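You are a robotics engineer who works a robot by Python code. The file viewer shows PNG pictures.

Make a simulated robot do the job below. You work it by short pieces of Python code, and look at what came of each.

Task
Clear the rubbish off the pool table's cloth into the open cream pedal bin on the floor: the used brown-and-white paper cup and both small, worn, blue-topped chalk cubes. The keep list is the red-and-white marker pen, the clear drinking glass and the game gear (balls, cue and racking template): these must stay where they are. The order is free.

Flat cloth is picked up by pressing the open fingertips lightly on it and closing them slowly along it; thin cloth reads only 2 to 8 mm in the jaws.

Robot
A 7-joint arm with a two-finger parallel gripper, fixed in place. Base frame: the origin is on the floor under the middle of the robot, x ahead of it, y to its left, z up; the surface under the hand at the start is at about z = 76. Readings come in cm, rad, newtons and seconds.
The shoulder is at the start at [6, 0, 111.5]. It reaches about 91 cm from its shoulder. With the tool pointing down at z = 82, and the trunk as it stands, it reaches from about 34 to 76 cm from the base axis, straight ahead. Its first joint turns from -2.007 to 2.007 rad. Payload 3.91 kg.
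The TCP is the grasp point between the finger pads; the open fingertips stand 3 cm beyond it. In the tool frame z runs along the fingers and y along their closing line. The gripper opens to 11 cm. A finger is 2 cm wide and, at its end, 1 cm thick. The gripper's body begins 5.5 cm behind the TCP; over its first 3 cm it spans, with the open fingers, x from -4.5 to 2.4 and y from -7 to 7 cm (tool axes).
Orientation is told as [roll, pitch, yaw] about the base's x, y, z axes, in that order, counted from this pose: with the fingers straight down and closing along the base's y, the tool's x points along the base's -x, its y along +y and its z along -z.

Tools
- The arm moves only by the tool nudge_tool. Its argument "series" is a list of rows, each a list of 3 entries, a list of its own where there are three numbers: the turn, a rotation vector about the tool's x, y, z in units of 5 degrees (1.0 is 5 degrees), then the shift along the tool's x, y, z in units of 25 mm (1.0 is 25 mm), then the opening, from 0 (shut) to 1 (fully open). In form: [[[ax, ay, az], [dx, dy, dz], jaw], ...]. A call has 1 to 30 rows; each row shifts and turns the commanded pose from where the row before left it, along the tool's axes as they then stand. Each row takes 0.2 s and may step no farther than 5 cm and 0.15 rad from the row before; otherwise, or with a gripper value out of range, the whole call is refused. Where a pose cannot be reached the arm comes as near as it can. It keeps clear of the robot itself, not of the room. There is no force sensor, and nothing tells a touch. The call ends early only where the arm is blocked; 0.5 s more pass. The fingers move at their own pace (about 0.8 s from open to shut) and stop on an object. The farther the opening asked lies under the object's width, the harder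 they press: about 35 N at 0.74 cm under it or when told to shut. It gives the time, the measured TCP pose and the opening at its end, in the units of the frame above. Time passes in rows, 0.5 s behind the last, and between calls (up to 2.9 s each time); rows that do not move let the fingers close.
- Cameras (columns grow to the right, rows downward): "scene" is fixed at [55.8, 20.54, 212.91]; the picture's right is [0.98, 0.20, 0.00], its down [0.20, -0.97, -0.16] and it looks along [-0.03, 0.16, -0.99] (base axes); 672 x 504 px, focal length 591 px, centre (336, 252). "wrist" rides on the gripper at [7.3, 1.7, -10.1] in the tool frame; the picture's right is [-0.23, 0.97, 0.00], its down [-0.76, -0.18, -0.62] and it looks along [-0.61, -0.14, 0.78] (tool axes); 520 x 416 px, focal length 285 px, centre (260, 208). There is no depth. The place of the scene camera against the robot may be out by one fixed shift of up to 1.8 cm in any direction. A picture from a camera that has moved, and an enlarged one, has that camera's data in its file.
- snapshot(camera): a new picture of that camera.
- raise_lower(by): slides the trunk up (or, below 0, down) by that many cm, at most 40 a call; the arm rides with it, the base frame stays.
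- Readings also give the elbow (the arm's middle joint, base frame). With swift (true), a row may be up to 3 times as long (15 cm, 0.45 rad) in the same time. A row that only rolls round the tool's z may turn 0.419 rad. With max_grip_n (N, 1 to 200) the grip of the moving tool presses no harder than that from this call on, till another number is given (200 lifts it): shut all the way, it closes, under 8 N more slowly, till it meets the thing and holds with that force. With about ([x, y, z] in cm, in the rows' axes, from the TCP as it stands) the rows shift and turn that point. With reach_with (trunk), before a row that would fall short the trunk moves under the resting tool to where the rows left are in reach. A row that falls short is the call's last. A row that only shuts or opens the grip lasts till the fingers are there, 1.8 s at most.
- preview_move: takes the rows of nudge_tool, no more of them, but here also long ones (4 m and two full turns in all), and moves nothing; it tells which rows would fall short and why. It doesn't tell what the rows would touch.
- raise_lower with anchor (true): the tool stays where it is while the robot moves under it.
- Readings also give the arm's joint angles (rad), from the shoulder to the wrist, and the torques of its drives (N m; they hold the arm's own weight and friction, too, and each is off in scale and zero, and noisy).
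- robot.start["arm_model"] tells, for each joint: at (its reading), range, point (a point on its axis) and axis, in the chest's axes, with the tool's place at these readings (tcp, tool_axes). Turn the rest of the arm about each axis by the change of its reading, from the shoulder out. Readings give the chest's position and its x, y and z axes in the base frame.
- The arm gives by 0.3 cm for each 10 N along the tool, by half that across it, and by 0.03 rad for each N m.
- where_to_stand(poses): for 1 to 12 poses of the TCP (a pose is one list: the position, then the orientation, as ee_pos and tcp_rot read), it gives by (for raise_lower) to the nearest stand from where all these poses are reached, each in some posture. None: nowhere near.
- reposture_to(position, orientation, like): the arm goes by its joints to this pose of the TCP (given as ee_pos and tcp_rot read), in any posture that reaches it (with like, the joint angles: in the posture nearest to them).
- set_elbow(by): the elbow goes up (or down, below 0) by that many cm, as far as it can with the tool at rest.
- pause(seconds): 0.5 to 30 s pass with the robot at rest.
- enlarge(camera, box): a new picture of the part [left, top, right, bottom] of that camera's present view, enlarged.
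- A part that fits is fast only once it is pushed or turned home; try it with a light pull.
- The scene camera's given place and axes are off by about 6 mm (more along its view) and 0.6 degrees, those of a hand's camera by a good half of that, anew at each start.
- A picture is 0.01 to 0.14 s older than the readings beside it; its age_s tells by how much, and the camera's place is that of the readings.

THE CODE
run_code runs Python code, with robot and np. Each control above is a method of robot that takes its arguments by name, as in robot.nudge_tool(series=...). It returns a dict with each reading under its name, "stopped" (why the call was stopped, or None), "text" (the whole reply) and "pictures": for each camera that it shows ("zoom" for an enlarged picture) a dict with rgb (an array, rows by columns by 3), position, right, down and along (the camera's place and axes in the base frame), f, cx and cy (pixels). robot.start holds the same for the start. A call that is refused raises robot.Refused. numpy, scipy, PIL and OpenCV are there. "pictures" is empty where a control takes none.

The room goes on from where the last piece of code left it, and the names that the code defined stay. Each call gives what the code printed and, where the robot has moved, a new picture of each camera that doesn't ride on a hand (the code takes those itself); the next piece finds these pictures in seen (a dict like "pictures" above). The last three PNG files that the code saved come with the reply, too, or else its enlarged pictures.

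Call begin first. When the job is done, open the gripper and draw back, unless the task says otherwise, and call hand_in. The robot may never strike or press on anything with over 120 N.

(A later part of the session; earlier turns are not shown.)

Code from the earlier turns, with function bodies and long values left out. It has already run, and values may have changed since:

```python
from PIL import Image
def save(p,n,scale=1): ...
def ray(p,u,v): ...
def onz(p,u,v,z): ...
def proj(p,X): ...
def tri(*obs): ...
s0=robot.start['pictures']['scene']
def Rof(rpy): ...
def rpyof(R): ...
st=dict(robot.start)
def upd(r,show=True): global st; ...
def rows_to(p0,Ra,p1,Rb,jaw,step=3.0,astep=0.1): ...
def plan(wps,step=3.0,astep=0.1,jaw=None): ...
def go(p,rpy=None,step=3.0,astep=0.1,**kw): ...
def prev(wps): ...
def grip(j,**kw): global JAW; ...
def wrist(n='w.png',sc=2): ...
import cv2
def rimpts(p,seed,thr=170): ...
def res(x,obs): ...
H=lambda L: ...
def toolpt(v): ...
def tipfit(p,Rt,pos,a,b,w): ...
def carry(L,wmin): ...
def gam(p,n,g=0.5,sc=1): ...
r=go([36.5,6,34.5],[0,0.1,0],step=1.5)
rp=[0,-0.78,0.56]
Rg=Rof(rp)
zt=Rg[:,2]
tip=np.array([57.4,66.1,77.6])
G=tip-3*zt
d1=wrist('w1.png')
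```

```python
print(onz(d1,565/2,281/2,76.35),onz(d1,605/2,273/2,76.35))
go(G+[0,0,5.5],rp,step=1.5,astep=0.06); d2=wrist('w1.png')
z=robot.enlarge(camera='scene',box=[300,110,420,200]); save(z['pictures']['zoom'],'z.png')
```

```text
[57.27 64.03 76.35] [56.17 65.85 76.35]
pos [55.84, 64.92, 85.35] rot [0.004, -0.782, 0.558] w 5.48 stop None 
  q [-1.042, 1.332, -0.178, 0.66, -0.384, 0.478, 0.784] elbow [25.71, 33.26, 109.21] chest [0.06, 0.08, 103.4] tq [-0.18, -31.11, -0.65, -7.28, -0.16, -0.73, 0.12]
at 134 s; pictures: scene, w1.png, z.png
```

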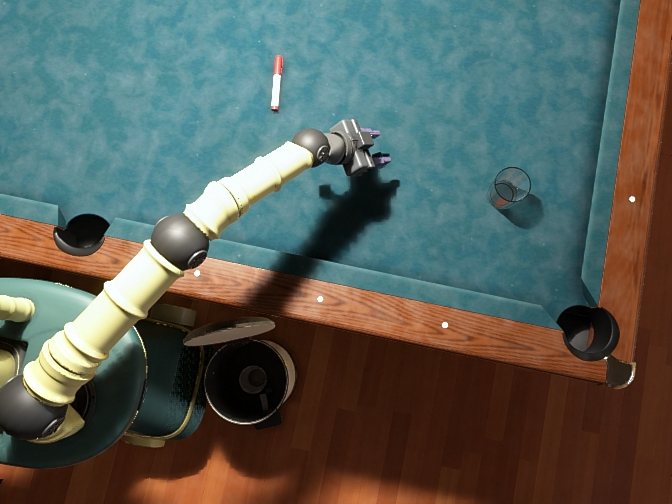

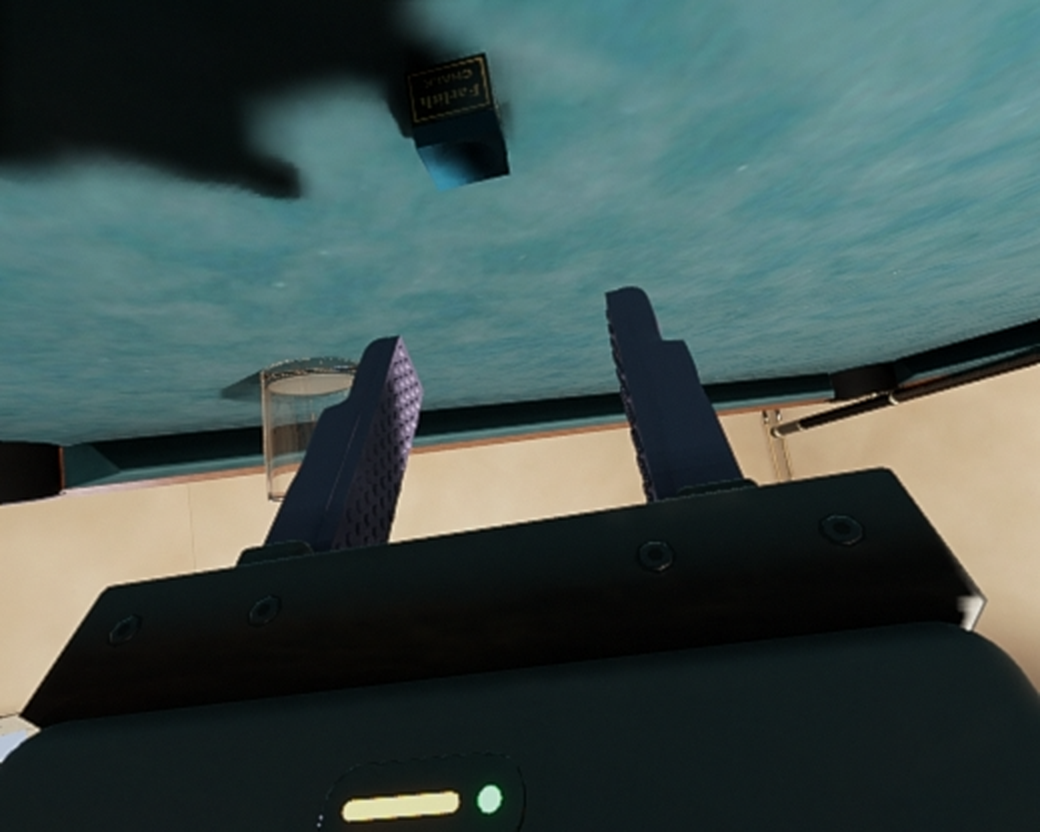

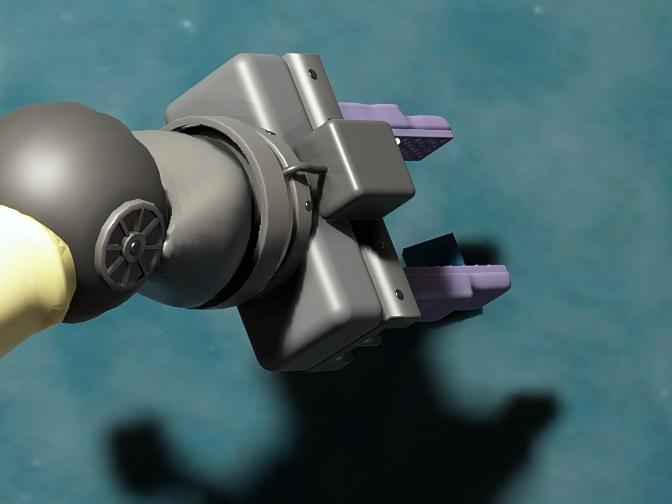

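```python
b1=onz(d2,405/2,73/2,76.35);b2=onz(d2,486/2,52/2,76.35);print(b1,b2,np.linalg.norm(b1-b2))
t1=onz(d2,438/2,190/2,78.5);t2=onz(d2,510/2,174/2,78.5);print(t1,t2,np.linalg.norm(t1-t2))
print(tri((d1,565/2,281/2),(d2,405/2,73/2)),tri((d1,605/2,273/2),(d2,486/2,52/2)),tri((d1,574/2,336/2),(d2,438/2,190/2)))
Cc=(b1+b2+t1+t2)/4; print(Cc, np.degrees(np.arctan2(*(b2-b1)[1::-1]))-90)
rp=[0,-0.78,0.54]; Rg=Rof(rp)
h=np.array([np.cos(.54),np.sin(.54),0])
tipc=Cc+0.45*h; tipc[2]=76.35+0.71+0.35     # fingertip centre, in the camera's terms
G=tipc-Rg@np.array([-0.5,-0.53,3.35]); print('G',G,'nominal low corner',G+Rg@[1,0,3],'cam',G+Rg@[7.3,1.7,-10.1])
prev([(G+[0,0,2.5],rp),(G,rp)])
go(G+[0,0,2.5],rp,step=1); d3=wrist('w1.png')
```

```text
[57.38 64.05 76.35] [56.28 65.91 76.35] 2.1630476310750866
[59.19 65.08 78.5 ] [58.13 66.94 78.5 ] 2.1375513240275685
(array([57.22, 64.  , 76.44]), [0.04, 0.04]) (array([56.24, 65.9 , 76.33]), [0.04, 0.04]) (array([58.84, 64.95, 78.69]), [0.02, 0.02])
[57.74 65.5  77.42] 30.71188341463956
G [55.53 64.79 79.44] nominal low corner [56.73 65.51 76.6 ] cam [44.11 59.93 81.49]
every row is in reach
pos [55.55, 64.95, 82.03] rot [0.004, -0.782, 0.534] w 5.48 stop None 
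  q [-1.061, 1.395, -0.222, 0.635, -0.384, 0.461, 0.852] elbow [25.58, 33.6, 106.36] chest [0.05, 0.1, 103.4] tq [0.32, -30.9, -0.75, -6.95, -0.08, -0.56, 0.07]
at 136 s; pictures: scene, w1.png
```

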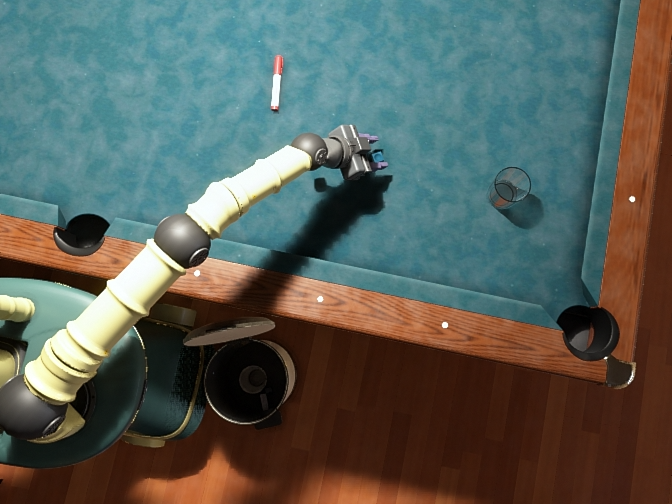

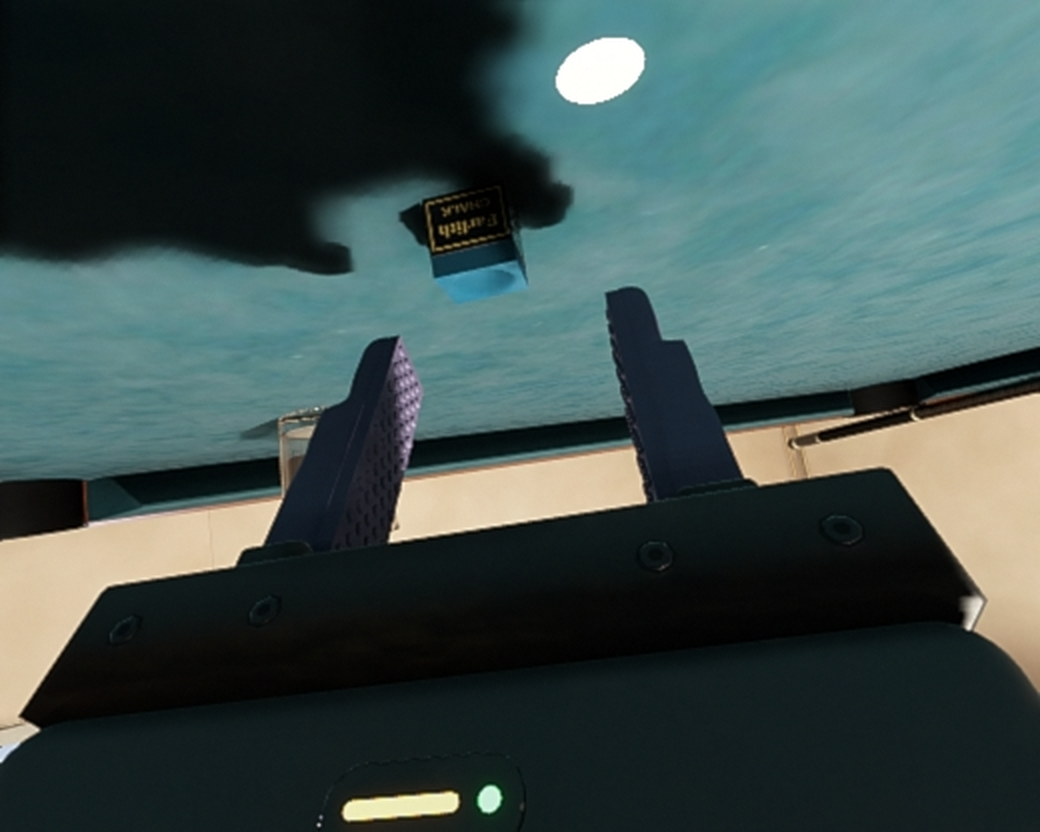

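```python
go(G+[0,0,1.0],rp,step=0.6); wrist('w1.png')
go(G+[0,0,0.1],rp,step=0.4); d4=wrist('w2.png')
z=robot.enlarge(camera='scene',box=[320,120,420,195]); save(z['pictures']['zoom'],'z.png')
```

```text
pos [55.61, 64.82, 80.37] rot [-0.011, -0.777, 0.552] w 5.48 stop None 
  q [-1.058, 1.422, -0.225, 0.621, -0.386, 0.45, 0.848] elbow [25.81, 33.44, 105.72] chest [0.05, 0.1, 103.39] tq [0.46, -30.83, -0.61, -7.23, -0.07, -0.64, 0.11]
pos [55.5, 64.81, 79.71] rot [0.001, -0.78, 0.533] w 5.48 stop None 
  q [-1.063, 1.435, -0.237, 0.623, -0.384, 0.438, 0.874] elbow [25.68, 33.49, 104.87] chest [0.06, 0.1, 103.39] tq [0.71, -30.76, -0.45, -7.26, -0.07, -0.63, 0.04]
at 138 s; pictures: scene, w1.png, w2.png, z.png
```

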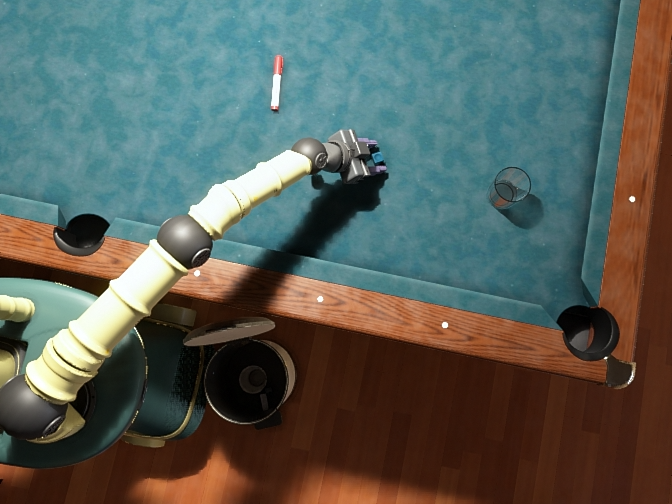

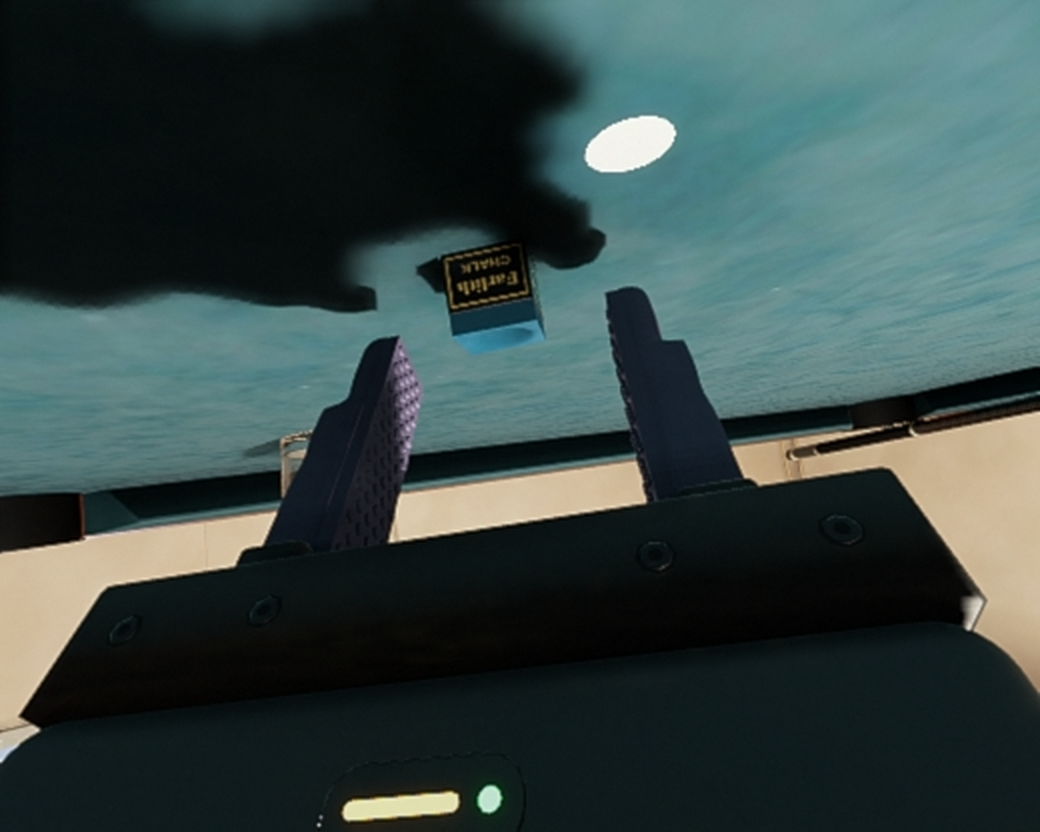

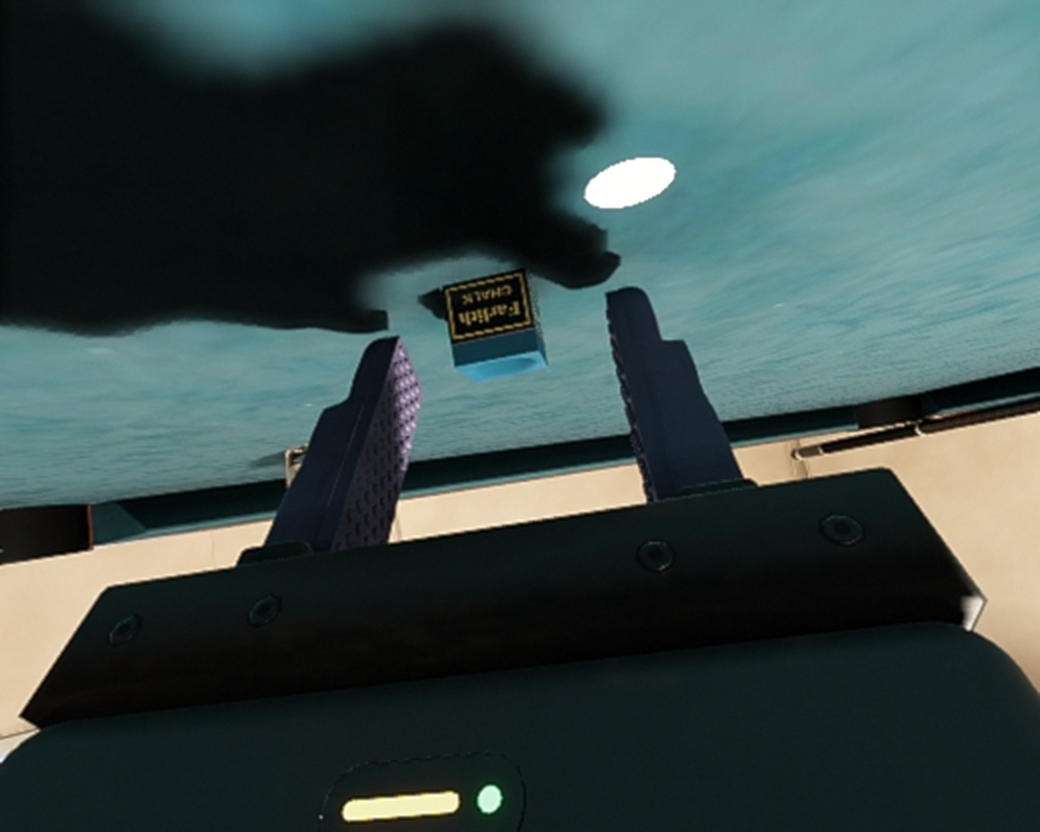

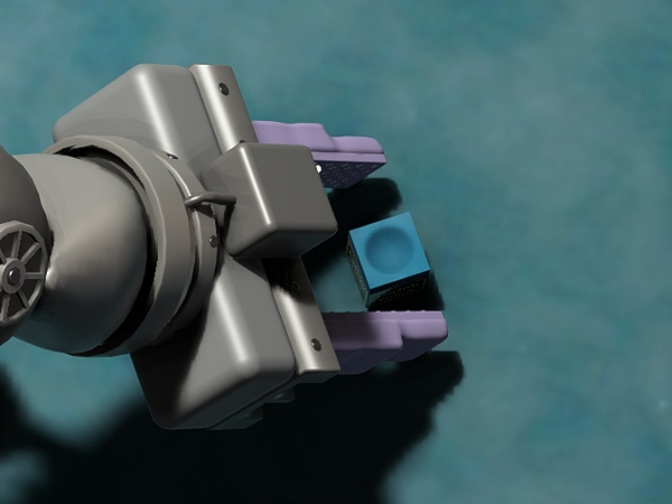

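```python
go(G+0.3*h+[0,0,0.0],rp,step=0.3)
grip(0.28); grip(0.0); upd(robot.pause(seconds=0.8)); wrist('w1.png')
p=np.array(st['ee_pos'])
go(p+[-0.3,-0.3,3],rp,step=1); upd(robot.pause(seconds=2)); wrist('w2.png')
z=robot.enlarge(camera='scene',box=[320,120,420,195]); save(z['pictures']['zoom'],'z.png')
```

```text
pos [55.89, 64.8, 79.48] rot [-0.002, -0.79, 0.542] w 5.48 stop None 
  q [-1.056, 1.45, -0.236, 0.599, -0.386, 0.435, 0.864] elbow [26.01, 33.75, 104.3] chest [0.07, 0.1, 103.39] tq [0.44, -30.85, -0.47, -7.39, -0.03, -0.55, 0.04]
pos [55.89, 64.77, 79.43] rot [-0.002, -0.787, 0.544] w 3.07 stop None 
  q [-1.056, 1.45, -0.234, 0.599, -0.386, 0.435, 0.862] elbow [26.01, 33.75, 104.3] chest [0.06, 0.1, 103.39] tq [0.18, -30.63, -0.6, -7.21, -0.09, -0.64, 0.09]
pos [55.88, 64.76, 79.5] rot [-0.004, -0.788, 0.547] w 2.17 stop None 
  q [-1.056, 1.449, -0.234, 0.599, -0.386, 0.438, 0.86] elbow [26.01, 33.75, 104.3] chest [0.06, 0.09, 103.39] tq [0.49, -30.72, -0.25, -6.55, 0.03, -0.56, 0.05]
pos [55.89, 64.76, 79.5] rot [-0.002, -0.788, 0.547] w 2.17 stop None 
  q [-1.054, 1.449, -0.234, 0.599, -0.386, 0.436, 0.86] elbow [26.01, 33.75, 104.3] chest [0.05, 0.09, 103.39] tq [0.46, -29.9, -0.56, -6.85, -0.06, -0.54, 0.07]
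pos [55.4, 64.51, 82.34] rot [0.0, -0.779, 0.532] w 2.17 stop None 
  q [-1.066, 1.365, -0.234, 0.693, -0.38, 0.433, 0.859] elbow [25.62, 33.51, 107.63] chest [0.05, 0.09, 103.39] tq [0.09, -30.34, -0.92, -7.29, -0.12, -0.66, 0.1]
pos [55.34, 64.66, 82.2] rot [0.002, -0.777, 0.533] w 2.17 stop None 
  q [-1.066, 1.367, -0.234, 0.693, -0.38, 0.433, 0.859] elbow [25.61, 33.33, 107.91] chest [0.06, 0.1, 103.39] tq [0.36, -30.73, -0.78, -7.21, -0.07, -0.62, 0.07]
at 145 s; pictures: scene, w1.png, w2.png, z.png
```

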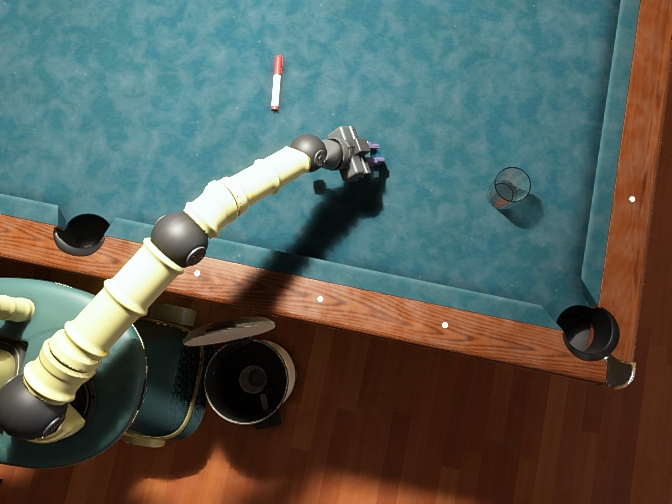

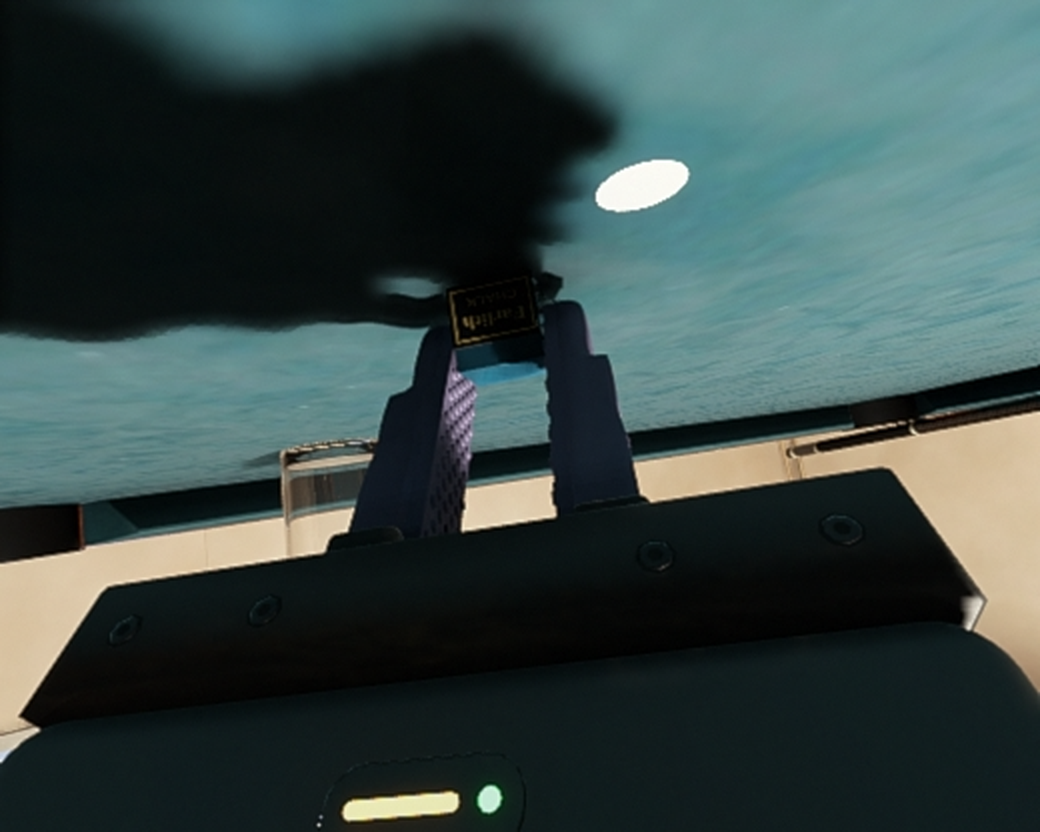

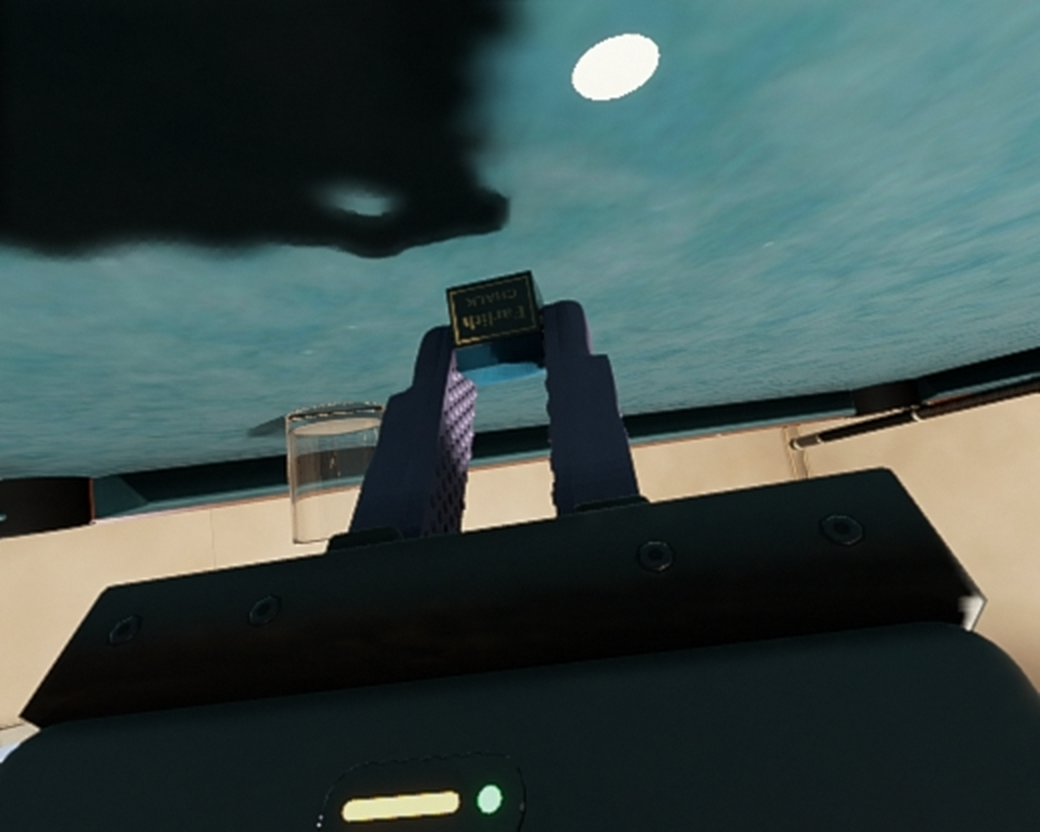

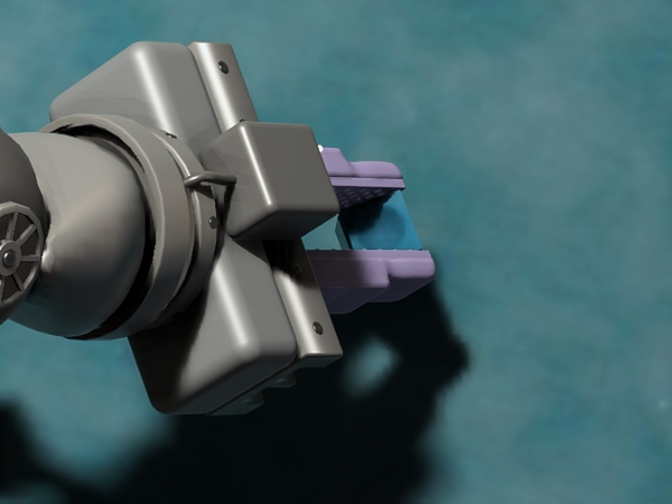

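```python
ok=carry([([48,56,91],[0,-0.5,0.5]),([44,31,94],[0,-0.1,0.15]),([45,2,92],[0,0.1,0]),([40,2,66],[0,0.1,0]),([36,5,48],[0,0.1,0])],1.8)
gam(wrist('w1.png'),'w1.png',0.55,2)
```

```text
pos [48.24, 55.85, 91.07] rot [0.0, -0.497, 0.502] w 2.17 stop None 
  q [-1.005, 0.932, -0.033, 1.241, -0.38, 0.555, 0.771] elbow [23.81, 28.05, 123.49] chest [0.06, 0.11, 103.43] tq [0.39, -26.95, 0.64, -7.02, 0.06, -0.46, 0.07]
pos [43.87, 30.89, 94.13] rot [0.0, -0.103, 0.153] w 2.17 stop None 
  q [-0.658, 0.539, 0.063, 1.861, -0.138, 0.658, 0.661] elbow [24.21, 14.59, 134.77] chest [0.05, 0.11, 103.43] tq [0.47, -19.78, 0.57, -5.89, 0.03, -0.06, 0.12]
pos [44.94, 2.06, 91.77] rot [0.003, 0.101, 0.001] w 2.17 stop None 
  q [-0.003, 0.473, 0.056, 2.101, -0.028, 0.668, 0.079] elbow [27.25, 0.31, 136.57] chest [0.05, 0.11, 103.43] tq [0.53, -18.06, 0.68, -4.57, 0.11, 0.06, 0.12]
pos [40.04, 2.05, 65.94] rot [0.003, 0.099, -0.001] w 2.17 stop None 
  q [-0.047, 1.1, 0.005, 2.169, -0.047, -0.028, 0.098] elbow [42.33, 1.77, 117.75] chest [0.05, 0.09, 103.43] tq [0.54, -21.44, 0.7, -0.2, 0.15, 0.01, 0.03]
pos [36.04, 4.96, 48.0] rot [-0.007, 0.099, -0.003] w 2.17 stop None 
  q [-0.148, 1.585, 0.01, 1.88, 0.016, -0.223, 0.136] elbow [44.48, 5.51, 99.22] chest [0.06, 0.07, 103.43] tq [0.11, -21.71, 1.2, 1.36, 0.14, -0.01, 0.07]
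at 157 s; pictures: scene, w1.png
```

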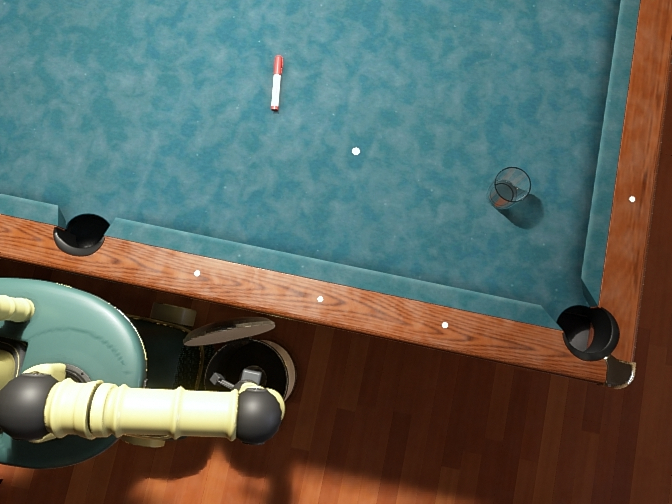

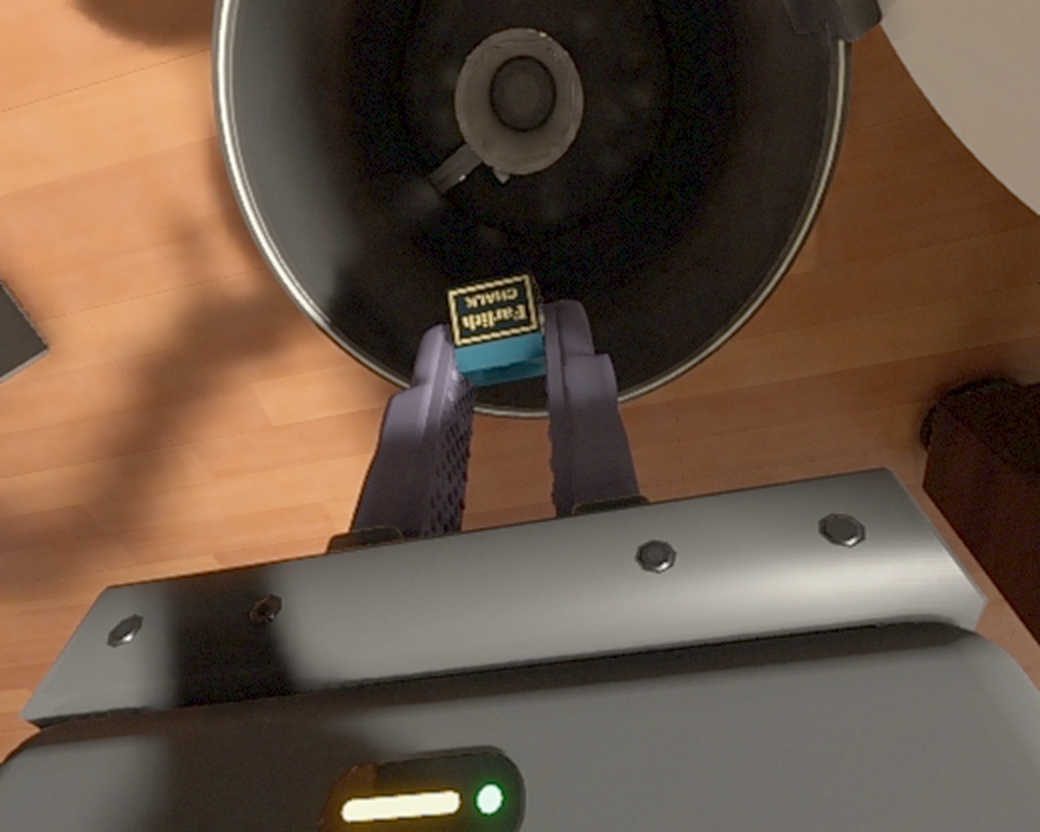

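```python
go([40.6,6.2,43],[0,0.1,0],step=1.5)
r=go([40.6,6.2,35],[0,0.1,0],step=1.2)
if not r['stopped']:
    grip(0.38); upd(robot.pause(seconds=1.0))
    go([40,5,50],[0,0.15,0],step=2); gam(wrist('w1.png'),'w1.png',0.5,2)
    go([47,-2,72],[0,0.3,0],step=2.5)
    go([52,-6,98],[0,0.1,0])
    gam(robot.enlarge(camera='scene',box=[170,320,330,440])['pictures']['zoom'],'g.png')
```

```text
pos [40.68, 6.17, 42.92] rot [-0.001, 0.104, -0.003] w 2.17 stop None 
  q [-0.15, 1.698, 0.017, 1.588, 0.016, -0.042, 0.134] elbow [43.88, 6.15, 94.72] chest [0.05, 0.09, 103.43] tq [0.67, -22.54, 1.07, -0.14, 0.09, -0.01, 0.02]
pos [40.65, 6.18, 35.06] rot [0.002, 0.096, -0.001] w 2.17 stop None 
  q [-0.15, 1.915, 0.017, 1.293, 0.016, 0.03, 0.131] elbow [40.52, 5.54, 87.0] chest [0.06, 0.09, 103.43] tq [0.24, -21.94, 0.79, -0.84, 0.18, 0.09, 0.1]
pos [40.68, 6.18, 35.02] rot [0.001, 0.096, 0.004] w 4.18 stop None 
  q [-0.152, 1.916, 0.017, 1.29, 0.014, 0.031, 0.129] elbow [40.52, 5.54, 87.0] chest [0.06, 0.09, 103.43] tq [0.34, -21.61, 1.11, -0.66, 0.16, 0.03, 0.08]
pos [40.68, 6.18, 35.02] rot [0.001, 0.096, 0.004] w 4.18 stop None 
  q [-0.152, 1.916, 0.017, 1.29, 0.014, 0.031, 0.129] elbow [40.52, 5.54, 87.0] chest [0.06, 0.09, 103.43] tq [0.57, -21.85, 0.87, -0.66, 0.16, 0.06, 0.08]
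pos [39.84, 4.91, 50.16] rot [0.001, 0.155, -0.002] w 4.18 stop None 
  q [-0.11, 1.517, 0.019, 1.799, 0.002, -0.019, 0.112] elbow [44.98, 4.46, 101.59] chest [0.06, 0.08, 103.43] tq [0.81, -22.26, 0.87, -0.01, 0.12, 0.18, 0.02]
pos [47.12, -2.16, 71.97] rot [-0.002, 0.296, -0.004] w 4.18 stop None 
  q [0.061, 1.021, 0.019, 1.848, -0.056, 0.569, 0.007] elbow [40.82, -1.74, 120.67] chest [0.07, 0.1, 103.43] tq [0.12, -23.04, 0.68, -3.1, 0.17, 0.34, 0.11]
pos [51.87, -6.03, 97.69] rot [0.004, 0.102, 0.007] w 4.18 stop None 
  q [0.175, 0.508, 0.066, 1.773, -0.051, 0.962, -0.093] elbow [27.67, -4.01, 135.68] chest [0.09, 0.08, 103.43] tq [0.1, -19.62, 0.96, -5.95, 0.08, 0.09, 0.12]
at 169 s; pictures: scene, w1.png, g.png
```

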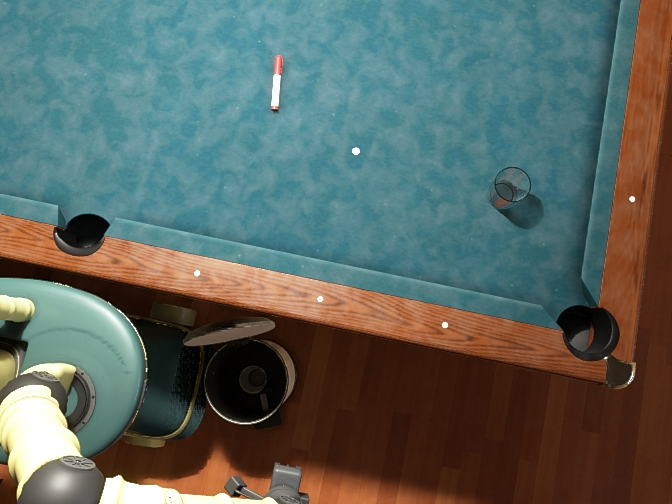

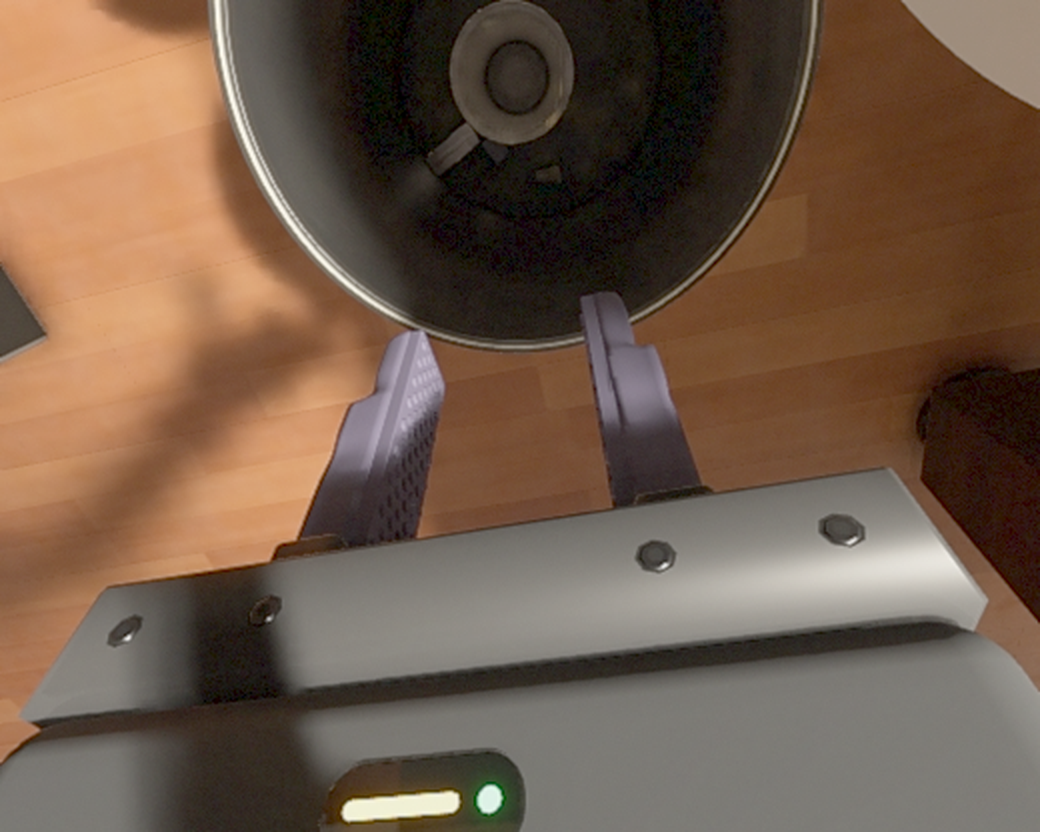

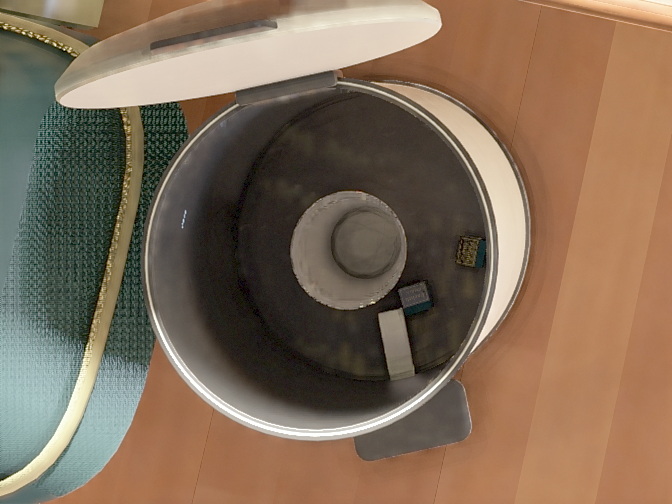

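```python
grip(1.0,max_grip_n=200); upd(robot.raise_lower(by=8)); upd(robot.pause(seconds=2))
s1=robot.snapshot(camera='scene')['pictures']['scene']
g0=cv2.cvtColor(np.asarray(s0['rgb']).astype(np.uint8),cv2.COLOR_RGB2GRAY);g1=cv2.cvtColor(np.asarray(s1['rgb']).astype(np.uint8),cv2.COLOR_RGB2GRAY)
for n,(l,t,r_,b) in dict(marker=(265,50,290,115),glass=(485,162,540,215),lid=(195,315,280,347),bin=(270,345,300,410)).items():
    m=cv2.matchTemplate(g1[t-10:b+10,l-10:r_+10],g0[t:b,l:r_],cv2.TM_CCOEFF_NORMED); _,v,_,loc=cv2.minMaxLoc(m); print(n,'shift px',loc[0]-10,loc[1]-10,round(v,3))
gam(robot.enlarge(camera='scene',box=[170,320,330,440])['pictures']['zoom'],'g.png')
```

```text
pos [51.78, -6.05, 97.59] rot [0.004, 0.102, 0.007] w 10.98 stop None 
  q [0.175, 0.511, 0.065, 1.772, -0.051, 0.963, -0.091] elbow [27.81, -3.5, 135.49] chest [0.06, 0.08, 103.43] tq [0.36, -19.61, 1.03, -5.9, 0.16, 0.07, 0.08]
pos [51.76, -5.94, 105.71] rot [0.003, 0.102, 0.008] w 10.98 stop None 
  q [0.185, 0.51, 0.082, 1.772, -0.061, 0.965, -0.08] elbow [27.91, -3.71, 143.44] chest [0.09, 0.03, 111.28] tq [0.51, -20.16, 1.22, -6.02, 0.23, 0.16, 0.0]
pos [51.76, -5.97, 105.76] rot [0.004, 0.102, 0.008] w 10.98 stop None 
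  q [0.185, 0.508, 0.082, 1.772, -0.059, 0.965, -0.082] elbow [27.91, -3.71, 143.44] chest [0.09, 0.02, 111.29] tq [0.31, -19.7, 1.26, -6.13, 0.17, 0.09, 0.1]
marker shift px 0 0 1.0
glass shift px 0 0 0.999
lid shift px 0 0 0.999
bin shift px 0 0 0.996
at 173 s; pictures: scene, g.png
```

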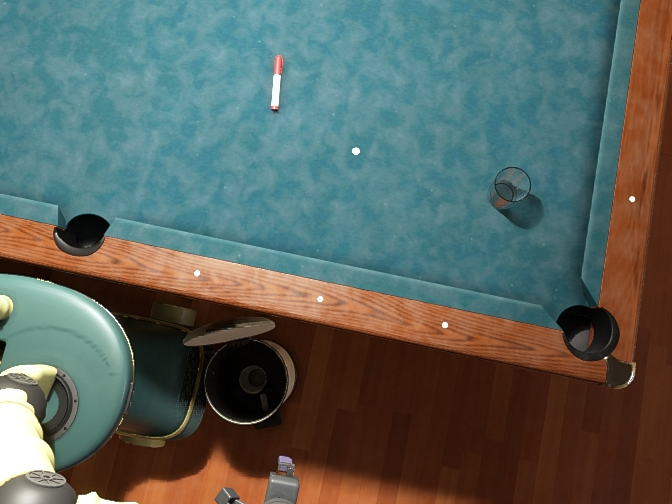

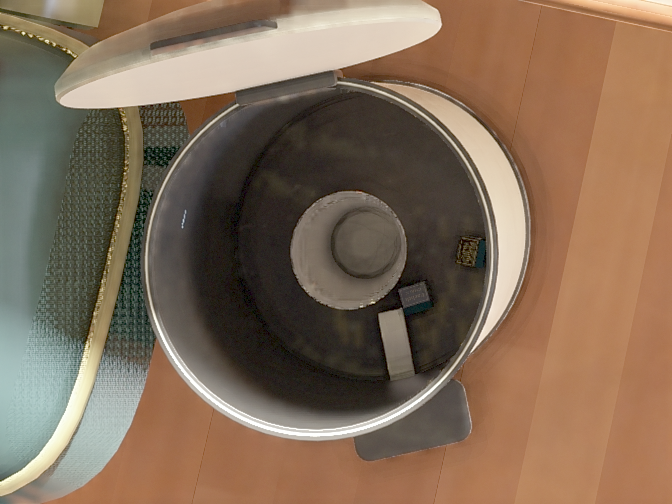

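Request:
hand_in()

```text
Handed in.
```

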